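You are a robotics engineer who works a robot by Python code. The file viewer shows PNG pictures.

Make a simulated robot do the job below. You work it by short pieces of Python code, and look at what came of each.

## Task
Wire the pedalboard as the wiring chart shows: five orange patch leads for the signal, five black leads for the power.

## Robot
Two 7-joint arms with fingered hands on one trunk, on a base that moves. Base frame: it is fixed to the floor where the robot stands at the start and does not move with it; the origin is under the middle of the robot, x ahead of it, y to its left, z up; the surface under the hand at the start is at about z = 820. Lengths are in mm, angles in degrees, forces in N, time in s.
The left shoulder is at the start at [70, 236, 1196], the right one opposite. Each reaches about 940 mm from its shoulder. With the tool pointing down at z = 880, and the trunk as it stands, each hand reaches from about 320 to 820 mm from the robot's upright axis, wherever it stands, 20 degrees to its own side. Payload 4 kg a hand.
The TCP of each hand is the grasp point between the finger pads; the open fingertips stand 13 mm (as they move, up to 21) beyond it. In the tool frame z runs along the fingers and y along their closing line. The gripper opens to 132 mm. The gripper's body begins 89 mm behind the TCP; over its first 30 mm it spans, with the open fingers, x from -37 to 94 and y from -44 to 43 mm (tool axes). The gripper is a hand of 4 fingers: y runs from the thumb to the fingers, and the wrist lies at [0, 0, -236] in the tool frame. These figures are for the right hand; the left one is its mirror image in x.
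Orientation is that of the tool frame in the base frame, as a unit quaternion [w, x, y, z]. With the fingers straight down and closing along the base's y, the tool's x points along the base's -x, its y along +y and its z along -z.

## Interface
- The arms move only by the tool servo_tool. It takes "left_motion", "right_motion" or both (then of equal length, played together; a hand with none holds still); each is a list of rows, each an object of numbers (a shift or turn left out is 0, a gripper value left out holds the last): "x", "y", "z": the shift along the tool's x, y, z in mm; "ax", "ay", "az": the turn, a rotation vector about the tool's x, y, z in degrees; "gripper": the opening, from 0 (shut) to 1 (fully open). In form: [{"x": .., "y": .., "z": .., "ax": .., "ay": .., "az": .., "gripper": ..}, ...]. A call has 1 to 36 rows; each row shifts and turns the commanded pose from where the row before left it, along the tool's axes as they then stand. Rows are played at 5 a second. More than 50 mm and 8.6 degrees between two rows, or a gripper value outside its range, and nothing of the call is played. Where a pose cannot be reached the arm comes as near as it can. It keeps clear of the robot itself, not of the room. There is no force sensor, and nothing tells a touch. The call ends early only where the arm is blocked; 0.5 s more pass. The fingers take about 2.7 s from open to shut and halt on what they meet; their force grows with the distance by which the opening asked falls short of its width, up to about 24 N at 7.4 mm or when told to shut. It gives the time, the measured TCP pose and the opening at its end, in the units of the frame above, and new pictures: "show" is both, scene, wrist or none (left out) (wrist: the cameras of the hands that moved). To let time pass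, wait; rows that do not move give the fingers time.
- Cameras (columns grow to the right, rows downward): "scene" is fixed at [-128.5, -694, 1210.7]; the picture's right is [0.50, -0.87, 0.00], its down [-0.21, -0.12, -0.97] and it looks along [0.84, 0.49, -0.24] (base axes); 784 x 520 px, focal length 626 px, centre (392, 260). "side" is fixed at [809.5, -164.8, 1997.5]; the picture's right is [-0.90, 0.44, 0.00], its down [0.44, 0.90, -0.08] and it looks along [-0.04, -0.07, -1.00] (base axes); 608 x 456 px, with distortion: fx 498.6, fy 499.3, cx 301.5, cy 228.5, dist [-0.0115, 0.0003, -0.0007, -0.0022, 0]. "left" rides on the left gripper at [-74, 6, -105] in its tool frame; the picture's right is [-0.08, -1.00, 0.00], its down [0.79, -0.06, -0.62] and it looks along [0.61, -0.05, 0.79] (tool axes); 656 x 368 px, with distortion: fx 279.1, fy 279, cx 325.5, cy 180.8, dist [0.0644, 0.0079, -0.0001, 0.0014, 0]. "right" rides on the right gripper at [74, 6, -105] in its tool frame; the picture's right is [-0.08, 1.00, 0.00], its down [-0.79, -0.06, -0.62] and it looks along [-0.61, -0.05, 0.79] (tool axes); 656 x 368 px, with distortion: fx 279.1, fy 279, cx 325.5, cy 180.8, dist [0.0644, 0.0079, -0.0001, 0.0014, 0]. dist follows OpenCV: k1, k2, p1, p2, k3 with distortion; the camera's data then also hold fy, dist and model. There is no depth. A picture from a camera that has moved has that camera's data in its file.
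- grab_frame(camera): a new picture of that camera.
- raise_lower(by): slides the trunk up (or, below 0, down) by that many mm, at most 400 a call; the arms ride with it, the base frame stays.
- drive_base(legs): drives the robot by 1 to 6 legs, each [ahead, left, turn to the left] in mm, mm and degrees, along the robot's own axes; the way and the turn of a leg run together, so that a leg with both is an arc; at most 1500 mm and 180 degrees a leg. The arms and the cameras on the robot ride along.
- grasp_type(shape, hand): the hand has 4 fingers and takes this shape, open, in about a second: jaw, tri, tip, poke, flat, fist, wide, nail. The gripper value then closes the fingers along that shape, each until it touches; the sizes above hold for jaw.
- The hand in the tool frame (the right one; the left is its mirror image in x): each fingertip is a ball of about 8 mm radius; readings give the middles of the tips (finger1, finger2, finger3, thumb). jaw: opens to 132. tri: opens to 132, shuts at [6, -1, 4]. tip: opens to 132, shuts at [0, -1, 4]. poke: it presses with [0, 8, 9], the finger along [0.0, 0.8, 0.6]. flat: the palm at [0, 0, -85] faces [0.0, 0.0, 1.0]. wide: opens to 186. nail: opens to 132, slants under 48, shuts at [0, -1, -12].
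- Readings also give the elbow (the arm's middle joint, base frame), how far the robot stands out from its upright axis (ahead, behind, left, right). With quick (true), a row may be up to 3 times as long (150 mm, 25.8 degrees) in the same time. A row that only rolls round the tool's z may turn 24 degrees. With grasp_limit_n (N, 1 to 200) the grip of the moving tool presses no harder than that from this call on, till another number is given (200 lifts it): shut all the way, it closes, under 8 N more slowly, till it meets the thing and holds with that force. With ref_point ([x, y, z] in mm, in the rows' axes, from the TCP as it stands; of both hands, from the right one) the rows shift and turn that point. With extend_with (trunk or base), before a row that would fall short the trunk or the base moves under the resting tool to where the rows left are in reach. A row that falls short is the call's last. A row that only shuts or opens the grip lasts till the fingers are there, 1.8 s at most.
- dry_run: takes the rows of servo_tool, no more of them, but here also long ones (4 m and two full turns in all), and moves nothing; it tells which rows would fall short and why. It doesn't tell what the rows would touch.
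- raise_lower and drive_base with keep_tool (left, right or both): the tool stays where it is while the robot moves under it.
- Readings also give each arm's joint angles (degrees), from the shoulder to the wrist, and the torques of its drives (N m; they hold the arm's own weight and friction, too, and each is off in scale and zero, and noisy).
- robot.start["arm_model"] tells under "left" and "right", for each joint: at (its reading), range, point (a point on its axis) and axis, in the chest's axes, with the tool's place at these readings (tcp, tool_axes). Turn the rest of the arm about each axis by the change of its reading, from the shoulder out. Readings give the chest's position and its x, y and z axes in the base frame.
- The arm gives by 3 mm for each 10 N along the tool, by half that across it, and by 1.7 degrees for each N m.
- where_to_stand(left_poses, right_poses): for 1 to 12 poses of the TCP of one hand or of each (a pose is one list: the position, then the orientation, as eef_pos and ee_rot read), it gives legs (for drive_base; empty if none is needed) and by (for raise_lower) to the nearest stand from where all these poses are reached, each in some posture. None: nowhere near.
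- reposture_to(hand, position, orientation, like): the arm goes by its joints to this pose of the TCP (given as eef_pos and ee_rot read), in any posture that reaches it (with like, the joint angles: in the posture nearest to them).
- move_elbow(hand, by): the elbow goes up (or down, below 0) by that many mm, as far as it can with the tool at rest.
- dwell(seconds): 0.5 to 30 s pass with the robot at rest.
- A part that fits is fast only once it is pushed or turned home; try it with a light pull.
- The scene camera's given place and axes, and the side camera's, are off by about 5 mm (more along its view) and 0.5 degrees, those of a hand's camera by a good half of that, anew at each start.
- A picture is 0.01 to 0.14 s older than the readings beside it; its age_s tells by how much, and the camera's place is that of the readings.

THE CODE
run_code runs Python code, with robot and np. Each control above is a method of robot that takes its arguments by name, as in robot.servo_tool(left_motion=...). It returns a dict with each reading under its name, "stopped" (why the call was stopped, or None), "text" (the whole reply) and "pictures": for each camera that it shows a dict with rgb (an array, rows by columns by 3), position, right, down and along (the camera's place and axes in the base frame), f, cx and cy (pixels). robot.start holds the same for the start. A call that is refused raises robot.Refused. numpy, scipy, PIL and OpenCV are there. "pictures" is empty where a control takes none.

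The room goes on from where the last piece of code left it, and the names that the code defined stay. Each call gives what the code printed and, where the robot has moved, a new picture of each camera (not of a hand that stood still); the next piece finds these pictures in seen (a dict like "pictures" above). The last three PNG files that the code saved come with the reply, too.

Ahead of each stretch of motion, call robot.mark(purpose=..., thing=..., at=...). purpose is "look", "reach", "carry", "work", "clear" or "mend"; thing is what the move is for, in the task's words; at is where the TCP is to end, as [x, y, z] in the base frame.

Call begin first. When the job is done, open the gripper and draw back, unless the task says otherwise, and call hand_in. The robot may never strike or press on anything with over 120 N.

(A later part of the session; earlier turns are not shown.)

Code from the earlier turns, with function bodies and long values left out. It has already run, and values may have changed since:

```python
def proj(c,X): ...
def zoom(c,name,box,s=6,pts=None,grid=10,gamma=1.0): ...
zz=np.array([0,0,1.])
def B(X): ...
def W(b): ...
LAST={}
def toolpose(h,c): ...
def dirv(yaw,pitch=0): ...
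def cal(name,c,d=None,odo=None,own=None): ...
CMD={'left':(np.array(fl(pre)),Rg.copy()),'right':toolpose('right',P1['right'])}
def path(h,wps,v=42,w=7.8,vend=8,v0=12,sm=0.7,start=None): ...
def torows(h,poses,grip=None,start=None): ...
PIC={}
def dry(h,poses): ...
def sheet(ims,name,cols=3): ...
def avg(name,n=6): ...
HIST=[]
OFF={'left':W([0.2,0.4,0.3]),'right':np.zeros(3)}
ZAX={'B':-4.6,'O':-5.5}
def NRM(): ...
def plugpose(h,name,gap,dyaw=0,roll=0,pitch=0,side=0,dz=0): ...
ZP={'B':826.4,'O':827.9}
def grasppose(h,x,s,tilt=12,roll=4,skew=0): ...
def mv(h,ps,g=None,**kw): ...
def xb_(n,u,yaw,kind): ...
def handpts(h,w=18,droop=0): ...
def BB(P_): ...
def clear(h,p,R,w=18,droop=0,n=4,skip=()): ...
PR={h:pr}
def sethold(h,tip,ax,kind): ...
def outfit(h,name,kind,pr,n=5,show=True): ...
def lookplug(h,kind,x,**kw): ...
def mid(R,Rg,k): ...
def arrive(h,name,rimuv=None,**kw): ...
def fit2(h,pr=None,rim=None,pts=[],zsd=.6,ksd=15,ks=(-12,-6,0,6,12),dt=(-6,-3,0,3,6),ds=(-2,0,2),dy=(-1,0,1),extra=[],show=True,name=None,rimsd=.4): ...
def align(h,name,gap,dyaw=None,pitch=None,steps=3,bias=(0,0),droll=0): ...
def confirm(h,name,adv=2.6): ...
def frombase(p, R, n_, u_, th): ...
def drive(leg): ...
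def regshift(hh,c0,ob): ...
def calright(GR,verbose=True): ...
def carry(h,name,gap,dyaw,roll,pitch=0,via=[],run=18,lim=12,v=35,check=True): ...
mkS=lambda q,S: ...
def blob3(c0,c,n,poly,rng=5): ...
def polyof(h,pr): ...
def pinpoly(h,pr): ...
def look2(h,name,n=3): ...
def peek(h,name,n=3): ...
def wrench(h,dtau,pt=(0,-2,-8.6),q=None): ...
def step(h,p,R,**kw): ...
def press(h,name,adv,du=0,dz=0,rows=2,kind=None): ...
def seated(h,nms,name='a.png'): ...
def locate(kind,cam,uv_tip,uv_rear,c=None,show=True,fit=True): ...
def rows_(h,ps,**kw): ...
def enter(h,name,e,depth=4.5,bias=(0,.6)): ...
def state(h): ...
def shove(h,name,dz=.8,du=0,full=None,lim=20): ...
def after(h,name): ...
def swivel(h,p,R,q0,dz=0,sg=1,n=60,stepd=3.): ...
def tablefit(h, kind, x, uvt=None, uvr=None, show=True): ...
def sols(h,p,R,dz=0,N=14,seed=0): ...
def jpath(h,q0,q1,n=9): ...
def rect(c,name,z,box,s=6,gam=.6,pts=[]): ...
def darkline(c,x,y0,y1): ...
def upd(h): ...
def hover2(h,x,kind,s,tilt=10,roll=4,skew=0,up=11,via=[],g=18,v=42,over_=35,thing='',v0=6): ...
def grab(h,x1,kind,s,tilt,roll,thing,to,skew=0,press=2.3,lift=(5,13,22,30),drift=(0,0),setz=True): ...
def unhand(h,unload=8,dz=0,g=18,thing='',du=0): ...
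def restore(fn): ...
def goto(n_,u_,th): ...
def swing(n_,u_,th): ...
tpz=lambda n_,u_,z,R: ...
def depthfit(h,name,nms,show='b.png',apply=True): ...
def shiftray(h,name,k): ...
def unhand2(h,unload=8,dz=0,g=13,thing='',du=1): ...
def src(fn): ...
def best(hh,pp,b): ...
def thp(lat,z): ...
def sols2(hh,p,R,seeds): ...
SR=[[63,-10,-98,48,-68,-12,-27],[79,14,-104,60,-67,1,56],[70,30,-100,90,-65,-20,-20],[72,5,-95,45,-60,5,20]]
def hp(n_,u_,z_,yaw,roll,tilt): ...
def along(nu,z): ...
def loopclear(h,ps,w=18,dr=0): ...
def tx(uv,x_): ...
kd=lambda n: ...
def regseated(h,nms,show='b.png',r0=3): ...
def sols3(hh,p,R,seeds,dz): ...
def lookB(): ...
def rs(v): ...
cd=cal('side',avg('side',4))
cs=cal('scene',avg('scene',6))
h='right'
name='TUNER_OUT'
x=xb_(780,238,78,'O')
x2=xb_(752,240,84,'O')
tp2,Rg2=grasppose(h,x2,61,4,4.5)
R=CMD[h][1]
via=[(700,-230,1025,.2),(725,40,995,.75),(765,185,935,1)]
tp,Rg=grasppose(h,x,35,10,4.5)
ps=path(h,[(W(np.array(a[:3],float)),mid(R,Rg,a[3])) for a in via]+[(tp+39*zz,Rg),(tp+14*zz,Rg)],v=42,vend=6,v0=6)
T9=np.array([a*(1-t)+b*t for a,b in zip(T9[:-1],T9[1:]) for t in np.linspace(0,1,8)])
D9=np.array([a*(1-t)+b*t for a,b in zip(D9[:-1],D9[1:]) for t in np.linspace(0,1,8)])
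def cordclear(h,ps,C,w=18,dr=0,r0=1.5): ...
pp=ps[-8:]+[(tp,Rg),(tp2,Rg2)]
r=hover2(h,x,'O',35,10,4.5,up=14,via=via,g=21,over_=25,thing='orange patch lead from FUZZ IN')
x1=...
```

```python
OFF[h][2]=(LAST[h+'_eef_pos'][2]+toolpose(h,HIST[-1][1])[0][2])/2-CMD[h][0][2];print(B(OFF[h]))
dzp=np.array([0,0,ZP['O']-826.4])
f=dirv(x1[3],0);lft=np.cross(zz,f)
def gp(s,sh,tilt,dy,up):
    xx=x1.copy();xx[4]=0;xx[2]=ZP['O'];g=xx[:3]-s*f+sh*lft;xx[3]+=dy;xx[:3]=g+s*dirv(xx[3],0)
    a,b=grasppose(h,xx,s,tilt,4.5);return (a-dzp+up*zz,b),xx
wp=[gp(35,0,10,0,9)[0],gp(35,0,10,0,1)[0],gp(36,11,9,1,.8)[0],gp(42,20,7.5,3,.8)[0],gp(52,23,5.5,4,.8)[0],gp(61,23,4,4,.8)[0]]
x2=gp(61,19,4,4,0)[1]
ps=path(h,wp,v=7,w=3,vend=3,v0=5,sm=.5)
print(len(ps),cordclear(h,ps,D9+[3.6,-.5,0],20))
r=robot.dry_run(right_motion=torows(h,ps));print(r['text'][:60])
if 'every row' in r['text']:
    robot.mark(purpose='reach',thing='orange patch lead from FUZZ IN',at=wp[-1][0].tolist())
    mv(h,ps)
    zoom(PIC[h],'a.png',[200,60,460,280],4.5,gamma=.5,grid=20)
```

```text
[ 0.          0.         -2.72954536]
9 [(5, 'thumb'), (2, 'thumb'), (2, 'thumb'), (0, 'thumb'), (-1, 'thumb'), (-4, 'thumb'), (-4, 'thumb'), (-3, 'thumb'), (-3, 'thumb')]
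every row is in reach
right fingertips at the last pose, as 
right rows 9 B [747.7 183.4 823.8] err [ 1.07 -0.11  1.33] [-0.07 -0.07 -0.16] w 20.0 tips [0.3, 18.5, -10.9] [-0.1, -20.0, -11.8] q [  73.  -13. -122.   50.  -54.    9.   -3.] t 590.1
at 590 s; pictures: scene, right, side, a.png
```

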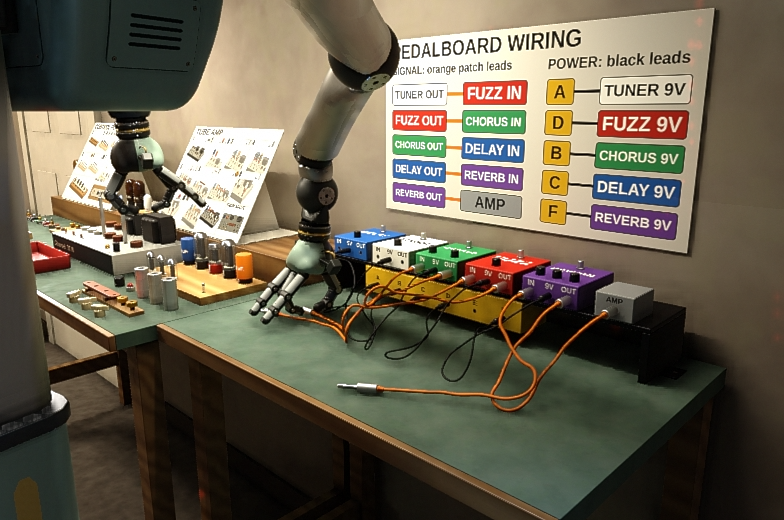

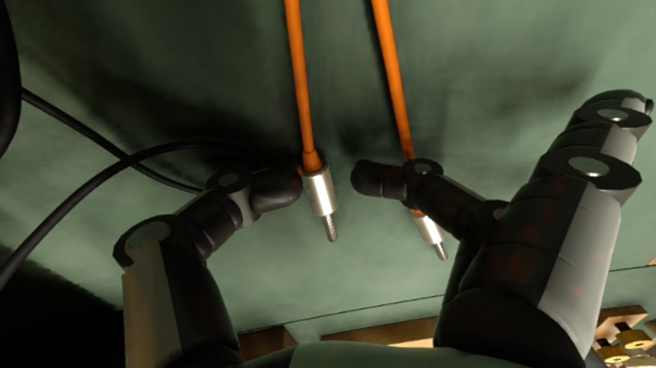

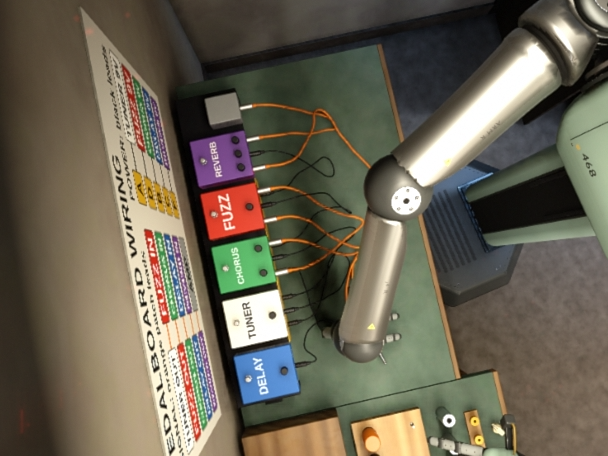

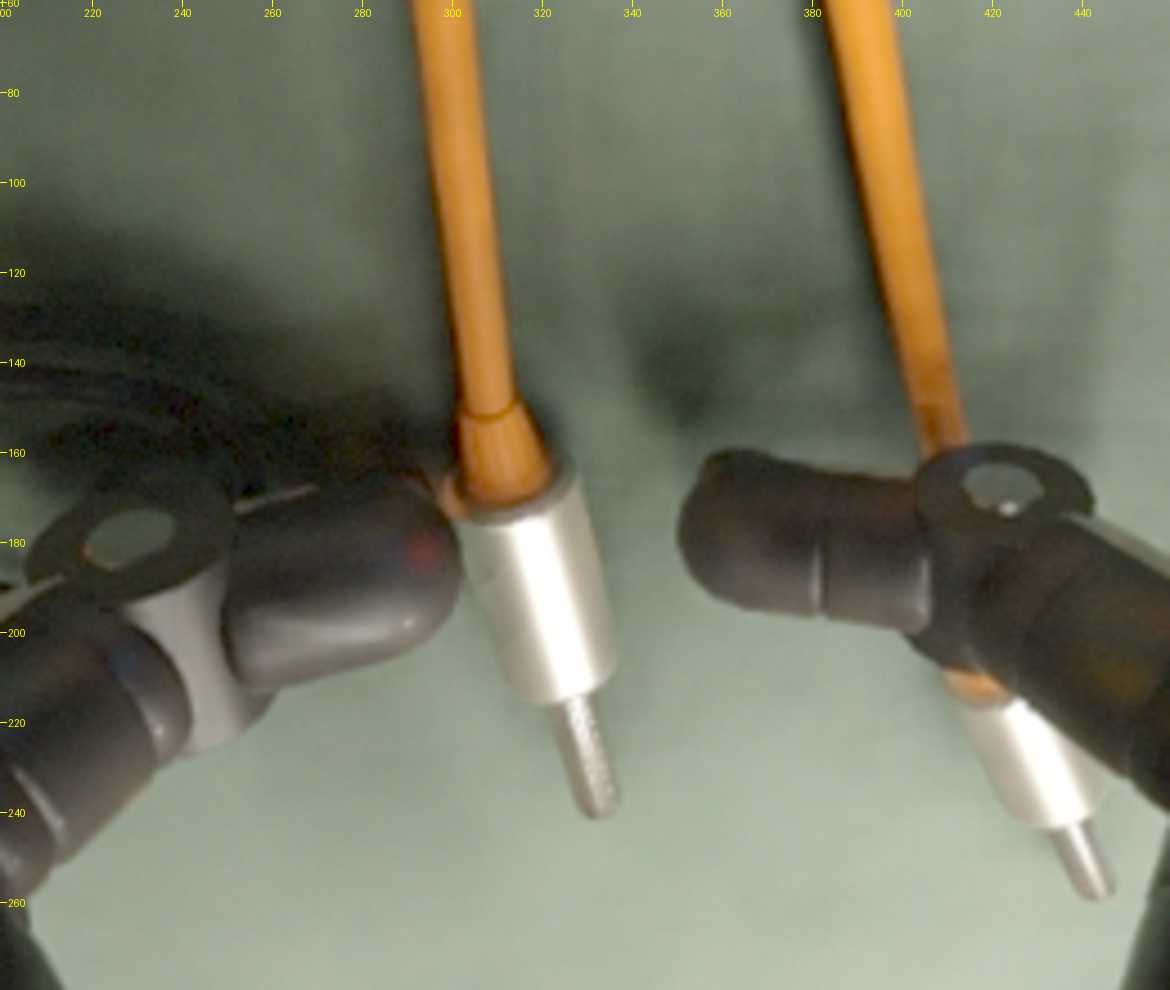

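```python
x3=tablefit(h,'O',x2,uvt=(331.5,238),uvr=(308,152))
zr=(LAST[h+'_eef_pos'][2]+toolpose(h,HIST[-1][1])[0][2])/2;print(zr,B(CMD[h][0]))
p=CMD[h][0]+OFF[h];p[2]=zr;R=CMD[h][1];t=R.T@(x3[:3]-p);d=R.T@dirv(x3[3],x3[4]);print('tip in hand',t.round(1),'s',t[0]/d[0],'axis',(t-d*t[0]/d[0]).round(1),np.degrees(np.arcsin(d[1])))
```

```text
fit tip [754.9 235.2 827.3] yaw 87.9 pitch -0.9 [] sd [0.2 0.4 0.3 0.2 0.5] [(139, 0.18)]
[754.9 235.2 827.3] 87.9 shift [-0.6  2.  -0.6]
822.8933501286058 [746.57859905 183.49722226 822.45773478]
tip in hand [-52.6  -0.4  -0.8] s 53.08695739618761 axis [ 0.  -6.  -5.7] 6.000119332273339
at 590 s; pictures: b.png
```

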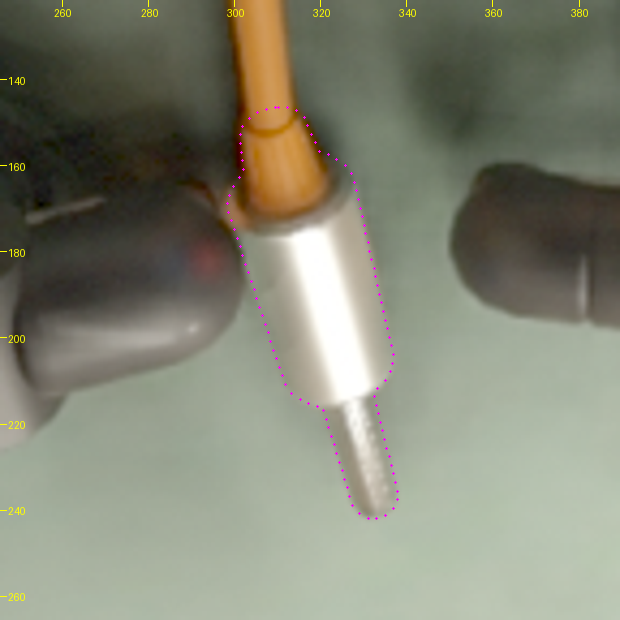

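```python
OFF[h][2]=zr-CMD[h][0][2]
tp,Rg=grasppose(h,x3,62,4,4.5,skew=-1);tp=tp-dzp;p,R=CMD[h];lft=np.cross(zz,dirv(x3[3],0))
tp=tp+.7*lft
print(B(tp-p).round(1))
lat=((tp-p)@lft)*lft
ps=[(p+.8*lat+.15*(tp-p-lat),mid(R,Rg,.3)),(p+lat+.7*(tp-p-lat),mid(R,Rg,.8)),(tp,Rg)]
mv(h,ps)
x4=tablefit(h,'O',x3)
zr=(LAST[h+'_eef_pos'][2]+toolpose(h,HIST[-1][1])[0][2])/2
p=CMD[h][0]+OFF[h];p[2]=zr;R=CMD[h][1];t=R.T@(x4[:3]-p);d=R.T@dirv(x4[3],x4[4]);print(zr,'tip in hand',t.round(1),'s',t[0]/d[0],'axis',(t-d*t[0]/d[0]).round(1),np.degrees(np.arcsin(d[1])))
zoom(PIC[h],'a.png',[200,100,460,280],4.5,gamma=.4,grid=20)
```

```text
[ 3.6 -9.6 -3.6]
right rows 3 B [750.4 173.9 819.8] err [ 0.18 -0.02  0.9 ] [-0.29  0.02 -0.13] w 20.1 tips [0.3, 18.5, -10.9] [-0.1, -20.0, -11.8] q [  74.  -13. -124.   49.  -54.   11.   -8.] t 591.0
fit tip [759.5 233.4 827. ] yaw 85.1 pitch -1.5 [] sd [0.2 0.4 0.4 0.2 0.5] [(159, 0.42)]
[759.5 233.4 827. ] 85.1 shift [ 4.6 -1.8 -0.4]
819.6837958659924 tip in hand [-60.3  -5.4  -3.5] s 60.61849799897538 axis [ 0.  -3.4 -9.2] -1.8879789721129954
at 591 s; pictures: scene, right, side, b.png, a.png
```

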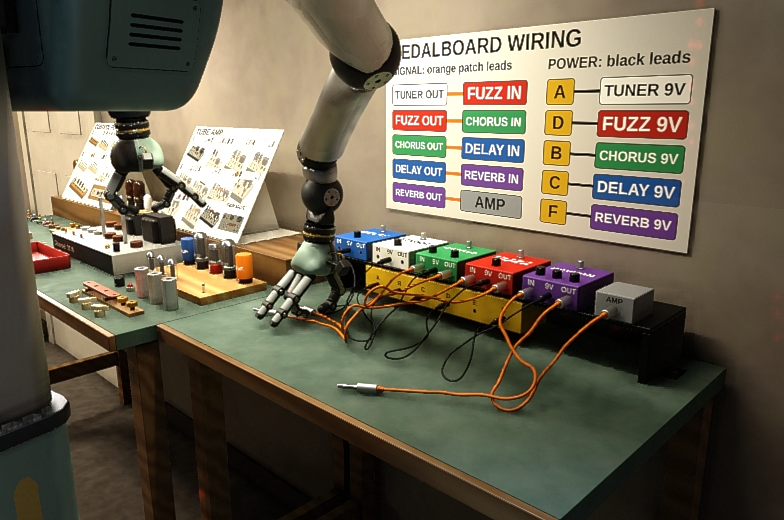

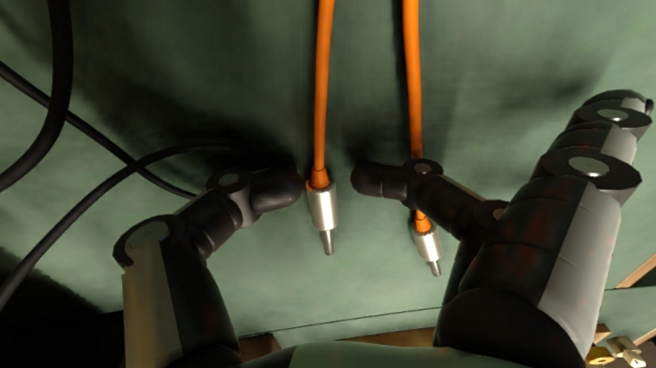

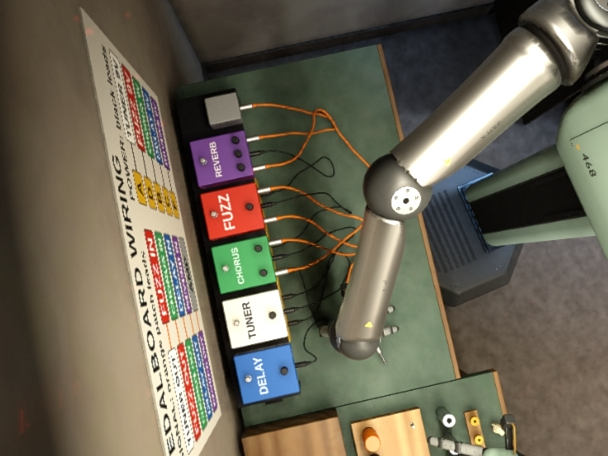

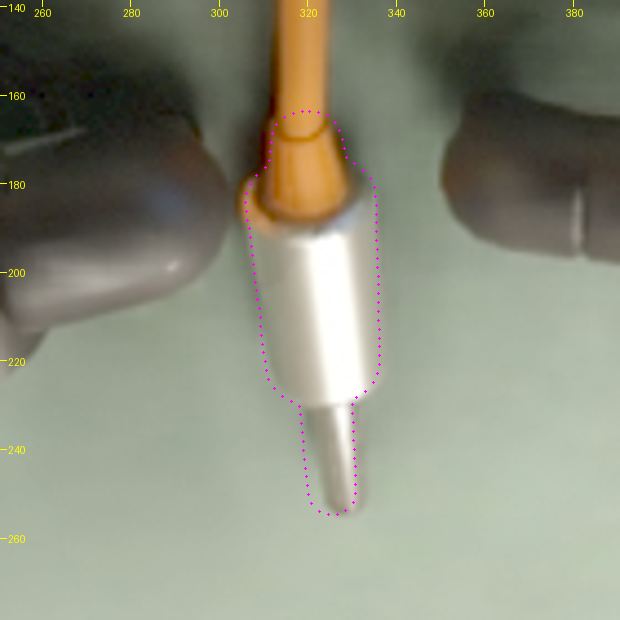

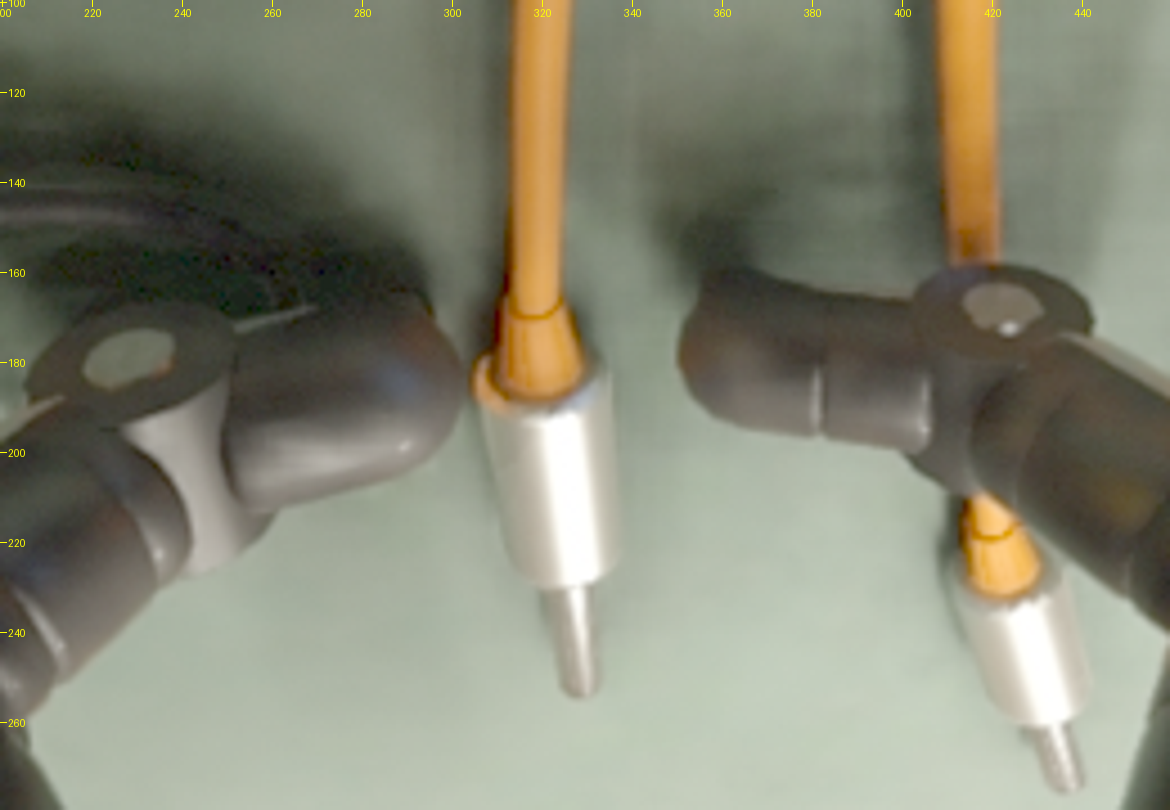

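```python
x5=x4.copy();x5[3]=x4[3]+1;x5[:3]=x4[:3]+W([-1.6,0,0])
print(B(grasppose(h,x5,61,4,4.5)[0]-CMD[h][0]).round(1))
r=grab(h,x5,'O',61,4,4.5,'orange patch lead from FUZZ IN','orange patch lead to TUNER OUT',skew=.8,press=1.4,drift=(-.35,0))
```

```text
[ 1.8 -0.7  1.8]
OFF [0.  0.  0.8]
right rows 1 B [750.8 172.9 820.7] err [-1.21 -0.27  3.38] [-0.31  0.04 -0.2 ] w 20.1 tips [0.3, 18.5, -10.9] [-0.1, -20.0, -11.8] q [  74.  -13. -124.   49.  -54.   11.   -8.] t 591.6
[28.65, -1.38, 4.22, -0.86, -0.06, 0.08, 0.11]
right rows 1 B [751.  172.5 820.4] err [-0.98 -0.76  3.07] [-0.31  0.07 -0.25] w 2.0 tips [0.3, 6.7, -10.9] [0.0, -12.3, -12.7] q [  74.  -13. -124.   49.  -54.   11.   -8.] t 592.9
right rows 4 B [742.2 172.1 847.8] err [ 0.7  -1.09  0.44] [-0.26  0.1  -0.36] w 0.4 tips [-0.5, 7.7, -9.9] [1.1, -12.4, -12.4] q [  77.  -10. -120.   58.  -56.    8.   -5.] t 594.2
at 594 s; pictures: scene, right, side, a.png
```

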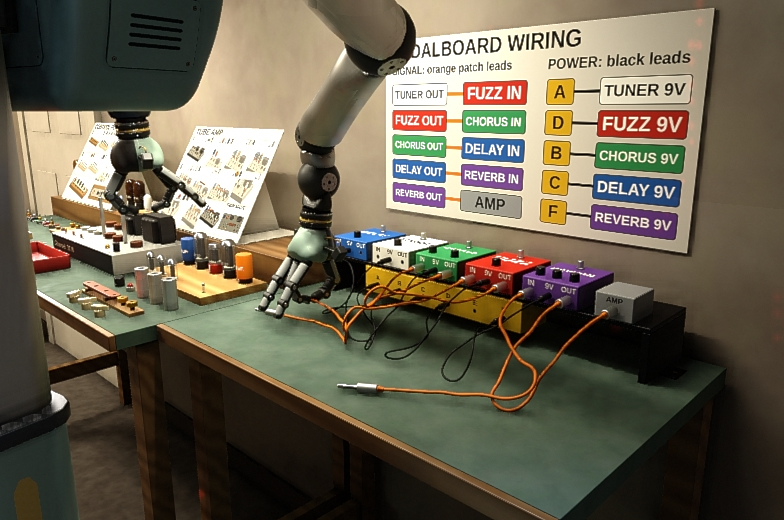

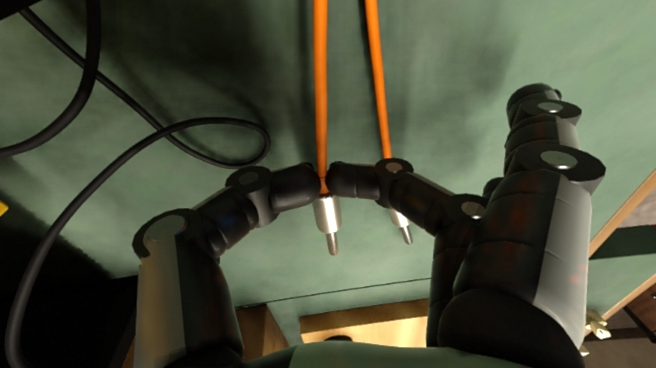

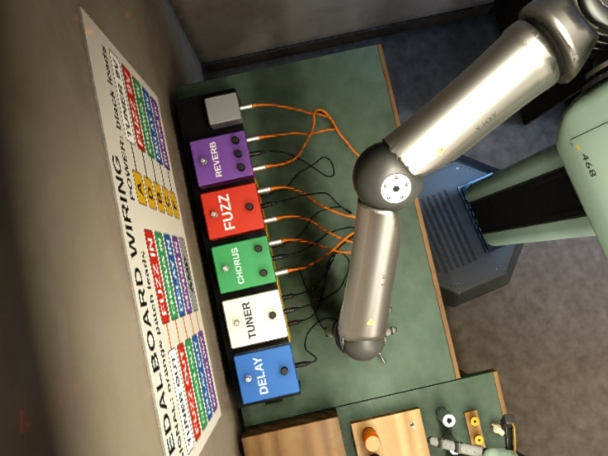

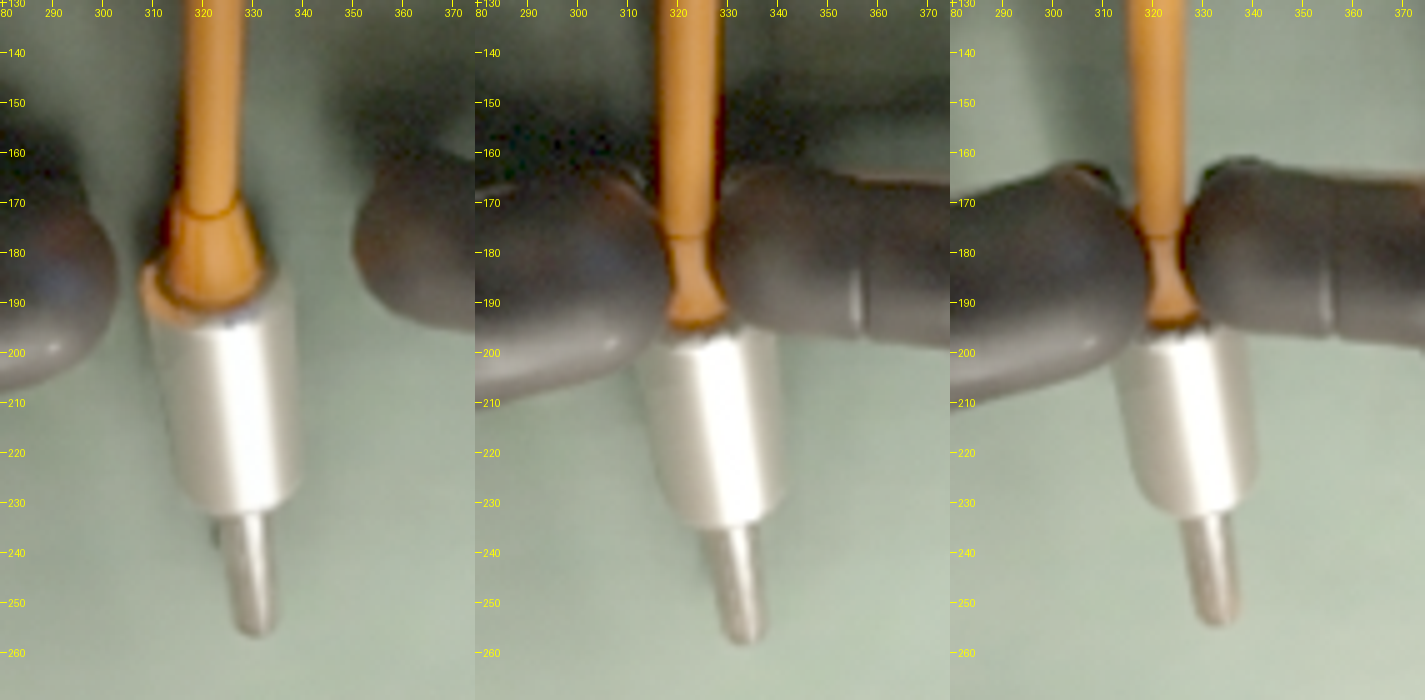

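```python
cs0=cs;cs=cal('scene',avg('scene',8));cd1=cal('side',avg('side',4))
box=[295,275,395,350]
pp=np.vstack([proj(cs,W(np.array([[672,12,z] for z in(825,845,865,885)],float))),proj(cs,W(np.array([[695,22,z] for z in(825,845,865,885)],float))),proj(cs,W(np.array([[722,58,825.]])))])
print(pp.round(1))
sheet([zoom(cs0,None,box,8,gamma=.8),zoom(cs,None,box,8,gamma=.8)],'a.png')
sheet([rect(cd,None,840,(650,800,-40,130),s=4.6),rect(cd1,None,840,(650,800,-40,130),s=4.6)],'b.png')
```

```text
[[338.8 347.7]
 [338.5 336.2]
 [338.2 324.5]
 [337.9 312.8]
 [345.  342.4]
 [344.8 331.1]
 [344.5 319.7]
 [344.3 308.2]
 [342.5 333.1]]
at 594 s; pictures: a.png, b.png
```

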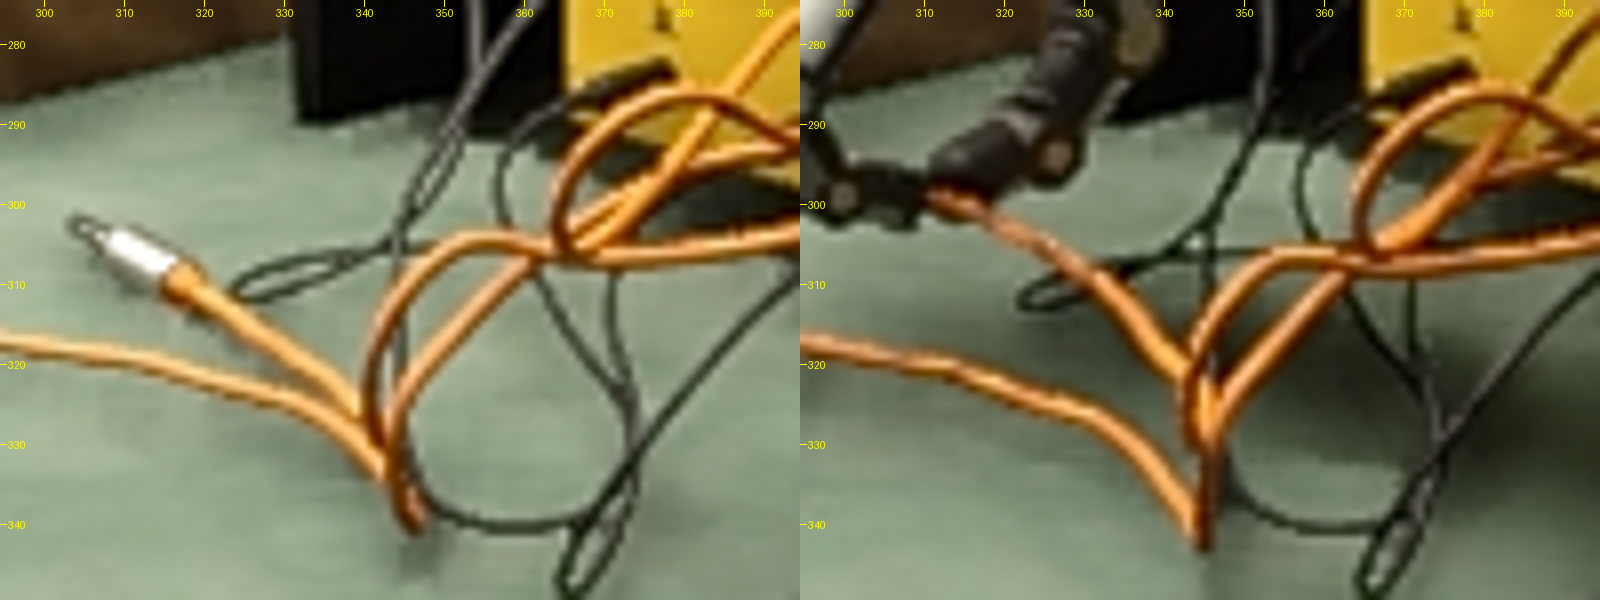

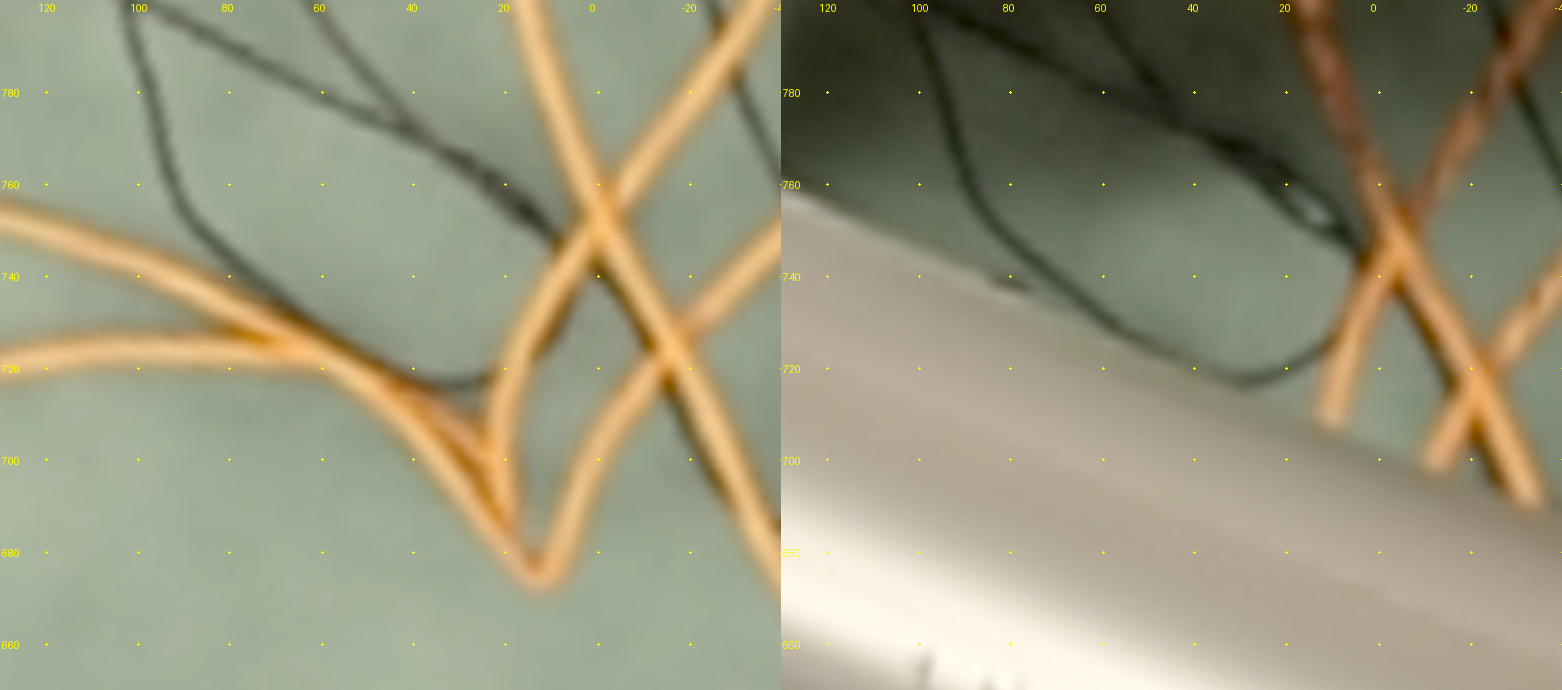

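```python
sethold(h,[-64,-1.5,-4],[-2.6,-7.4],'O');OFF[h]=np.array([0,0,0.])
PIC[h]=avg(h,3);PR[h]=(CMD[h][0]+OFF[h],CMD[h][1])
xh=fit2(h,rim=(325,197.3),ks=(-3,0,3),dt=(-4,-2,0,2,4),ds=(-2,0,2),dy=(-.7,0,.7),zsd=.4,ksd=5,rimsd=.7)
tp,Rg=plugpose(h,name,14,.5,4,-.5);print(B(tp).round(1),sols2(h,tp,Rg,SR))
p,R=CMD[h];via=[(735,165,900,.12),(742,128,945,.5),(768,82,935,.92)]
ps=path(h,[(W(np.array(a[:3],float)),mid(R,Rg,a[3])) for a in via]+[(tp-18*NRM(),Rg),(tp,Rg)],v=32,vend=3.5,v0=8)
L2X=np.array([[850,18,922],[820,18,919],[790,13,913],[760,3,906],[727,-14,900]],float);L2X=np.array([a*(1-t)+b*t for a,b in zip(L2X[:-1],L2X[1:]) for t in np.linspace(0,1,8)])
home=[(tp+k*NRM(),Rg) for k in(15,30,43)]
for C,r0 in((T9,1.5),(D9,1.5),(L2X,2.7)): print(cordclear(h,ps+home,C,1,1,r0))
print(clear(h,tp+43*NRM(),Rg,0,1))
```

```text
fit tip [746.4 237.9 852.2] yaw 89.0 pitch -2.1 [] sd [0.2 0.6 0.5 0.3 0.4] [(116, 0.25)]
 in hand: tip [-65.   -0.9  -0.4] s 65.4 axis [-3.2 -7.5] tilt 6.2 skew 2.0 priors [-0.3 -0.6  0.4  0.3]
[807.2  71.9 915.1] [([78, 12, -104, 78, -67, -12, 77], 17)]
[(52, 'thumb'), (51, 'thumb'), (53, 'thumb'), (51, 'thumb'), (53, 'thumb'), (58, 'thumb'), (64, 'thumb'), (64, 'thumb'), (64, 'thumb'), (62, 'thumb'), (60, 'thumb'), (52, 'finger'), (35, 'finger'), (24, 'finger'), (20, 'finger'), (13, 'finger'), (7, 'finger'), (3, 'finger')]
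[(40, 'thumb'), (63, 'thumb'), (80, 'thumb'), (91, 'thumb'), (102, 'thumb'), (114, 'thumb'), (125, 'thumb'), (120, 'idleF'), (104, 'idleF'), (88, 'idleF'), (75, 'idleF'), (62, 'idleF'), (47, 'idleF'), (36, 'idleF'), (30, 'idleF'), (23, 'idleF'), (21, 'idleF'), (25, 'idleF')]
[(74, 'cam'), (90, 'cam'), (106, 'cam'), (104, 'thumb'), (95, 'thumb'), (91, 'thumb'), (86, 'thumb'), (76, 'thumb'), (65, 'thumb'), (56, 'thumb'), (47, 'thumb'), (36, 'thumb'), (21, 'thumb'), (14, 'thumb'), (12, 'thumb'), (8, 'thumb'), (7, 'thumb'), (6, 'thumb')]
[(('TUNER_9V', 'finger'), 1.8), (('pedals', 'idleF'), 2.3), (('CHORUS_IN', 'thumb'), 4.4), (('knobs', 'idleF'), 11.5)]
at 594 s; pictures: a.png
```

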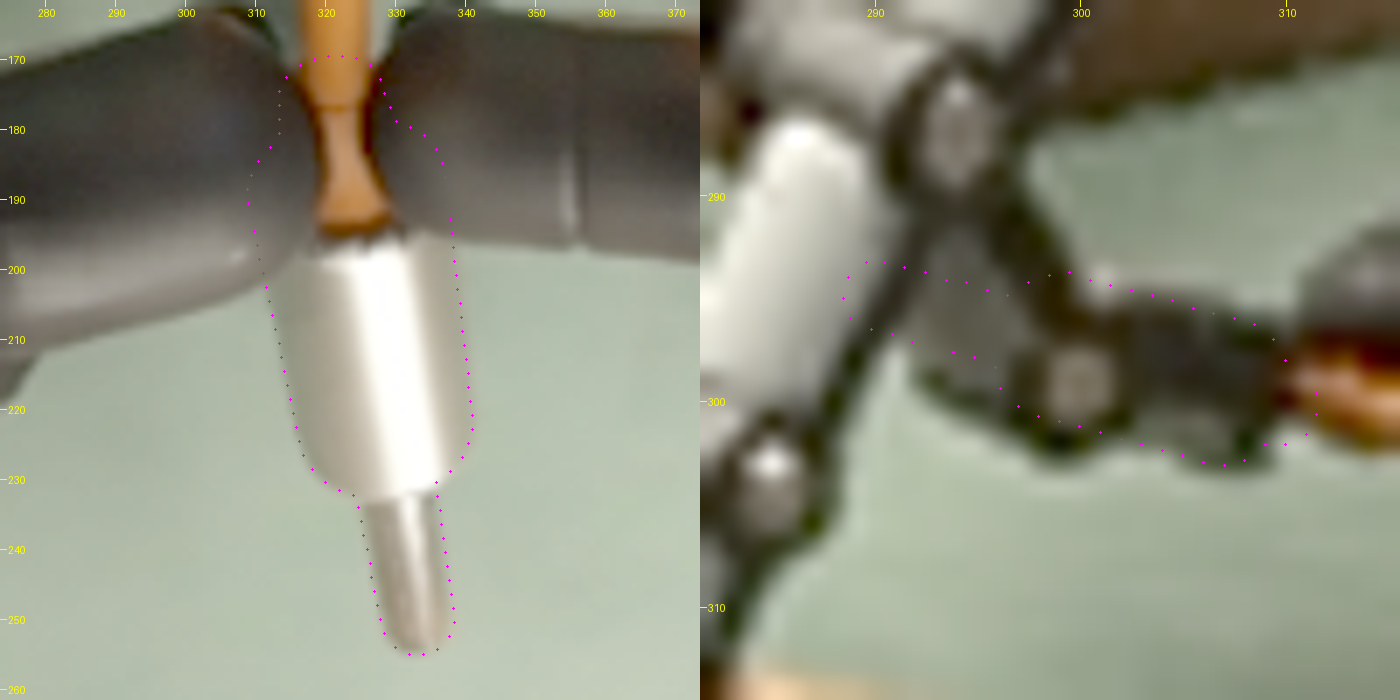

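```python
robot.mark(purpose='carry',thing='orange patch lead to TUNER OUT',at=tp.tolist())
r=carry(h,name,14,.5,5.5,-.5,via=via,v=32)
if r is not None: pr,xa=arrive(h,name)
```

```text
clearance at home [(('pedals', 'idleF'), 2.3), (('TUNER_9V', 'finger'), 2.6), (('CHORUS_IN', 'thumb'), 3.8), (('knobs', 'idleF'), 11.4)]
right rows 15 B [805.1  69.1 915. ] err [-2.07 -2.97 -0.24] [-0.11 -0.05 -0.17] w 0.2 tips [-0.5, 7.7, -9.9] [1.1, -12.4, -12.4] q [  76.   14. -100.   80.  -68.  -15.   76.] t 597.8
 reg d [-1.51  0.26  0.36] [ 0.   -0.01  0.07] res [('DELAY_IN', 0.0), ('TUNER_OUT', 0.0)]
 rim [324.5 197.5] [328.  199.1] 46
 gap,side,up [15.51  0.32  0.37] yaw 0.6 pitch -0.5
at 598 s; pictures: scene, right, side, a.png
```

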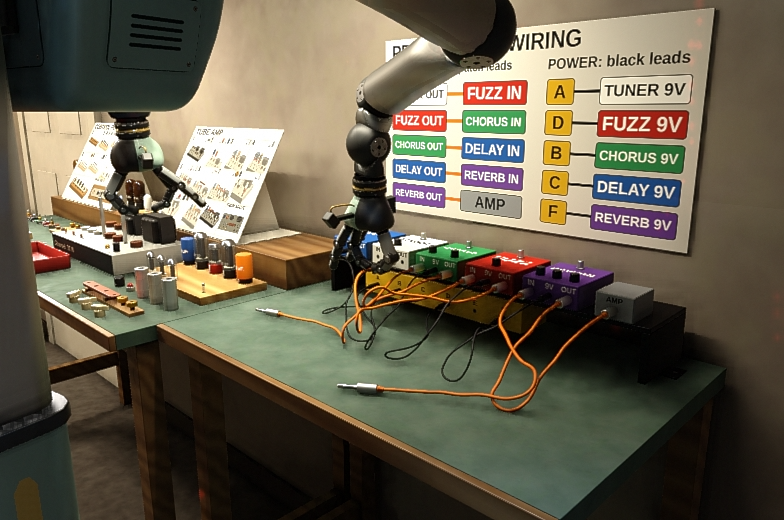

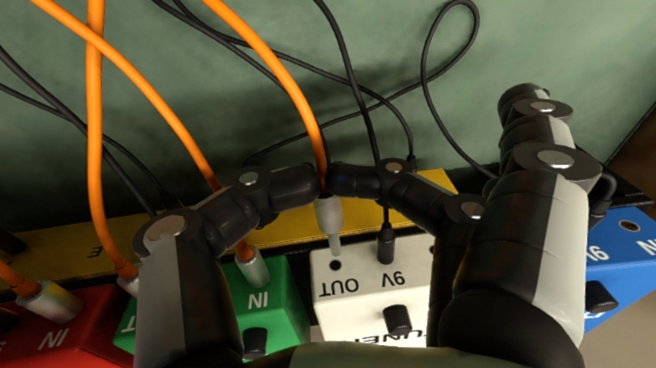

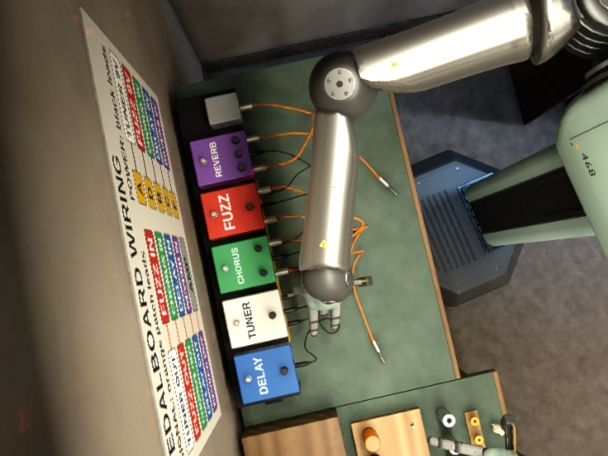

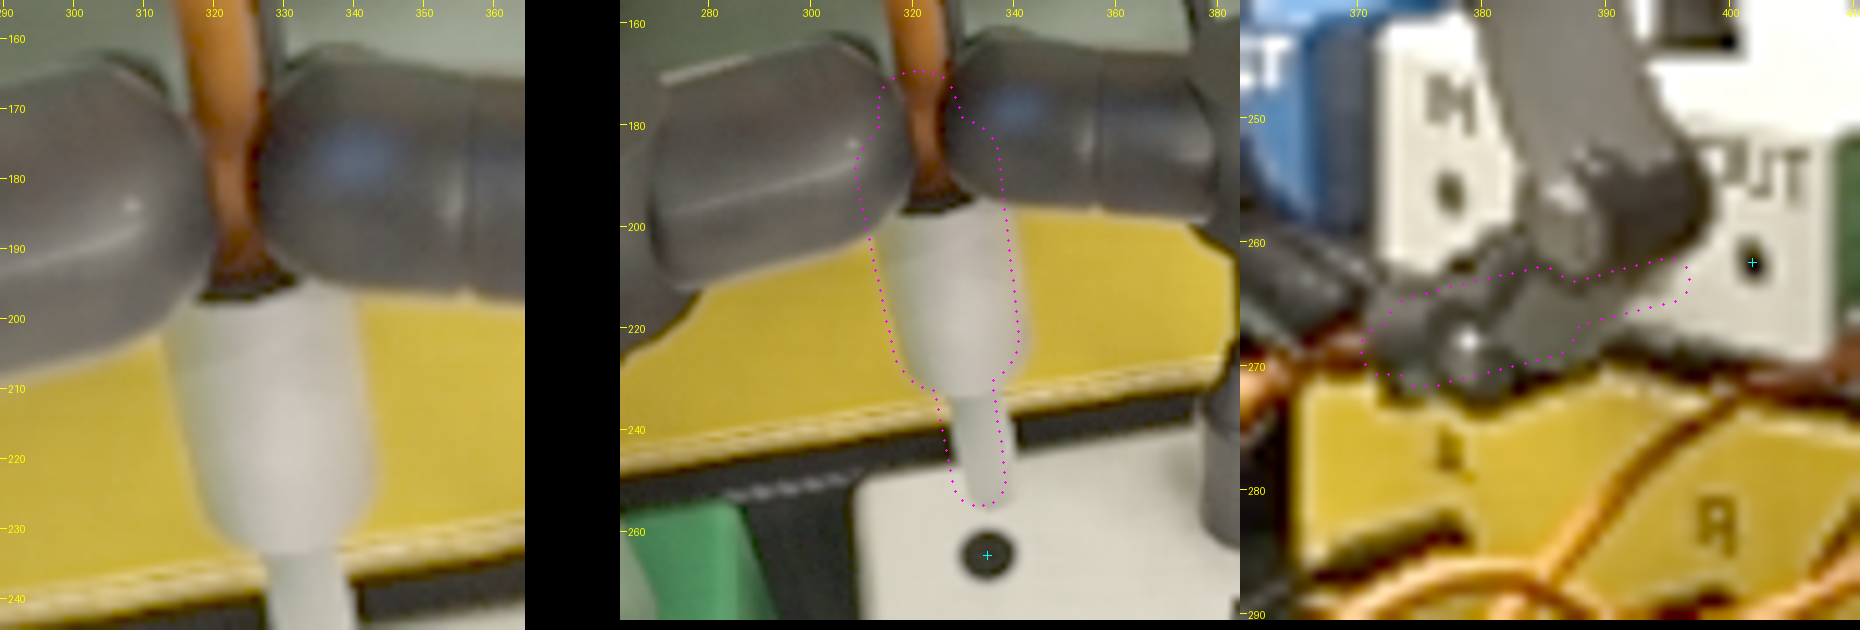

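```python
k=depthfit(h,name,['TUNER_9V','CHORUS_IN','FUZZ_IN'],apply=False)
xh=fit2(h,rim=(325,197.7),ks=(-3,0,3),dt=(-4,-2,0,2,4),ds=(-2,0,2),dy=(-.7,0,.7),zsd=.4,name=name,ksd=5,rimsd=.7)
```

```text
best k each {'TUNER_9V': np.float64(-1.5), 'CHORUS_IN': np.float64(-1.0), 'FUZZ_IN': np.float64(-3.5)} sum -3.5
fit tip [870.4  69.7 923.2] yaw 0.9 pitch 0.3 [] sd [0.6 0.2 0.5 0.2 0.4] [(122, 0.26)]
 in hand: tip [-65.2   0.7  -1.3] s 65.6 axis [-3.  -7.7] tilt 5.6 skew 3.2 priors [-0.6 -0.5  0.6  0.3]
 gap,side,up [15.35  1.83  1.39] yaw 1.7 pitch 0.3
at 598 s; pictures: b.png, a.png
```

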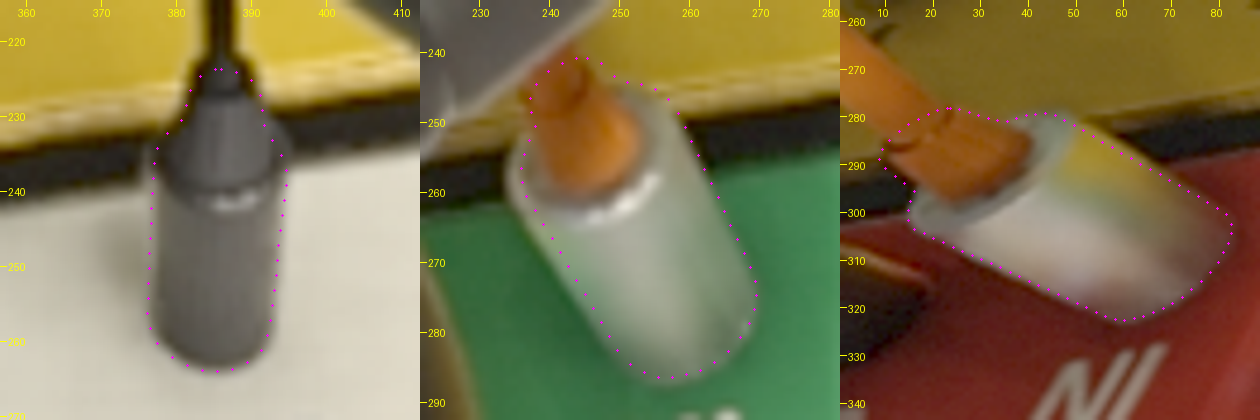

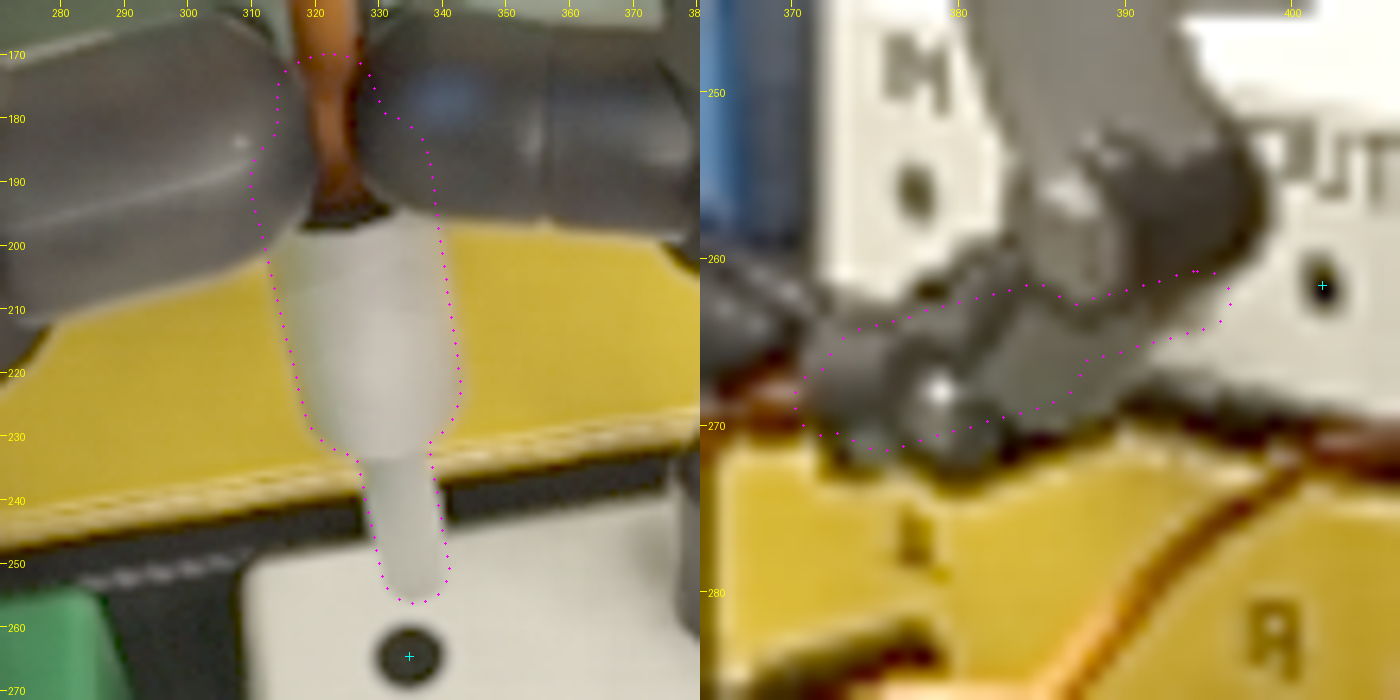

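```python
shiftray(h,name,-.5)
ps,cl=align(h,name,3.5,.7,-.5,3,(0,.3))
r=robot.dry_run(**{h+'_motion':torows(h,ps+[(ps[-1][0]+40*NRM(),ps[-1][1])])});print(r['text'][:50])
if 'every row' in r['text']:
    mv(h,ps);pr,xa,e=peek(h,name)
```

```text
gap,side,up [15.78  1.83  1.64]
 clearance at home [(('pedals', 'idleF'), 0.8), (('TUNER_9V', 'finger'), 2.6), (('CHORUS_IN', 'thumb'), 3.6), (('deck', 'idleF'), 8.9)]
every row is in reach
right fingertips at the last
right rows 3 B [817.5  71.4 915.6] err [-1.96  0.18  0.85] [0.1  0.21 0.04] w 0.2 tips [-0.5, 7.7, -9.9] [1.1, -12.4, -12.4] q [  77.   14. -100.   77.  -68.  -13.   75.] t 598.8
 no sockets seen
 target (array([-3.8, -0.3]), 0.05262580468116047, 23, 0.92)
 reg d [0.33 2.17 0.42] [-0.01 -0.01  0.06] res [('TUNER_OUT', 0.0), ('TUNER_OUT', 0.0), ('TUNER_OUT', 0.0)]
 gap,side,up [3.2  2.16 0.73] yaw 0.7 pitch -0.5 pinch [68.8  1.4  1.3] [30.56, -0.54, 7.49, 1.02, 0.27, -0.08, 0.03]
at 599 s; pictures: scene, right, side, a.png
```

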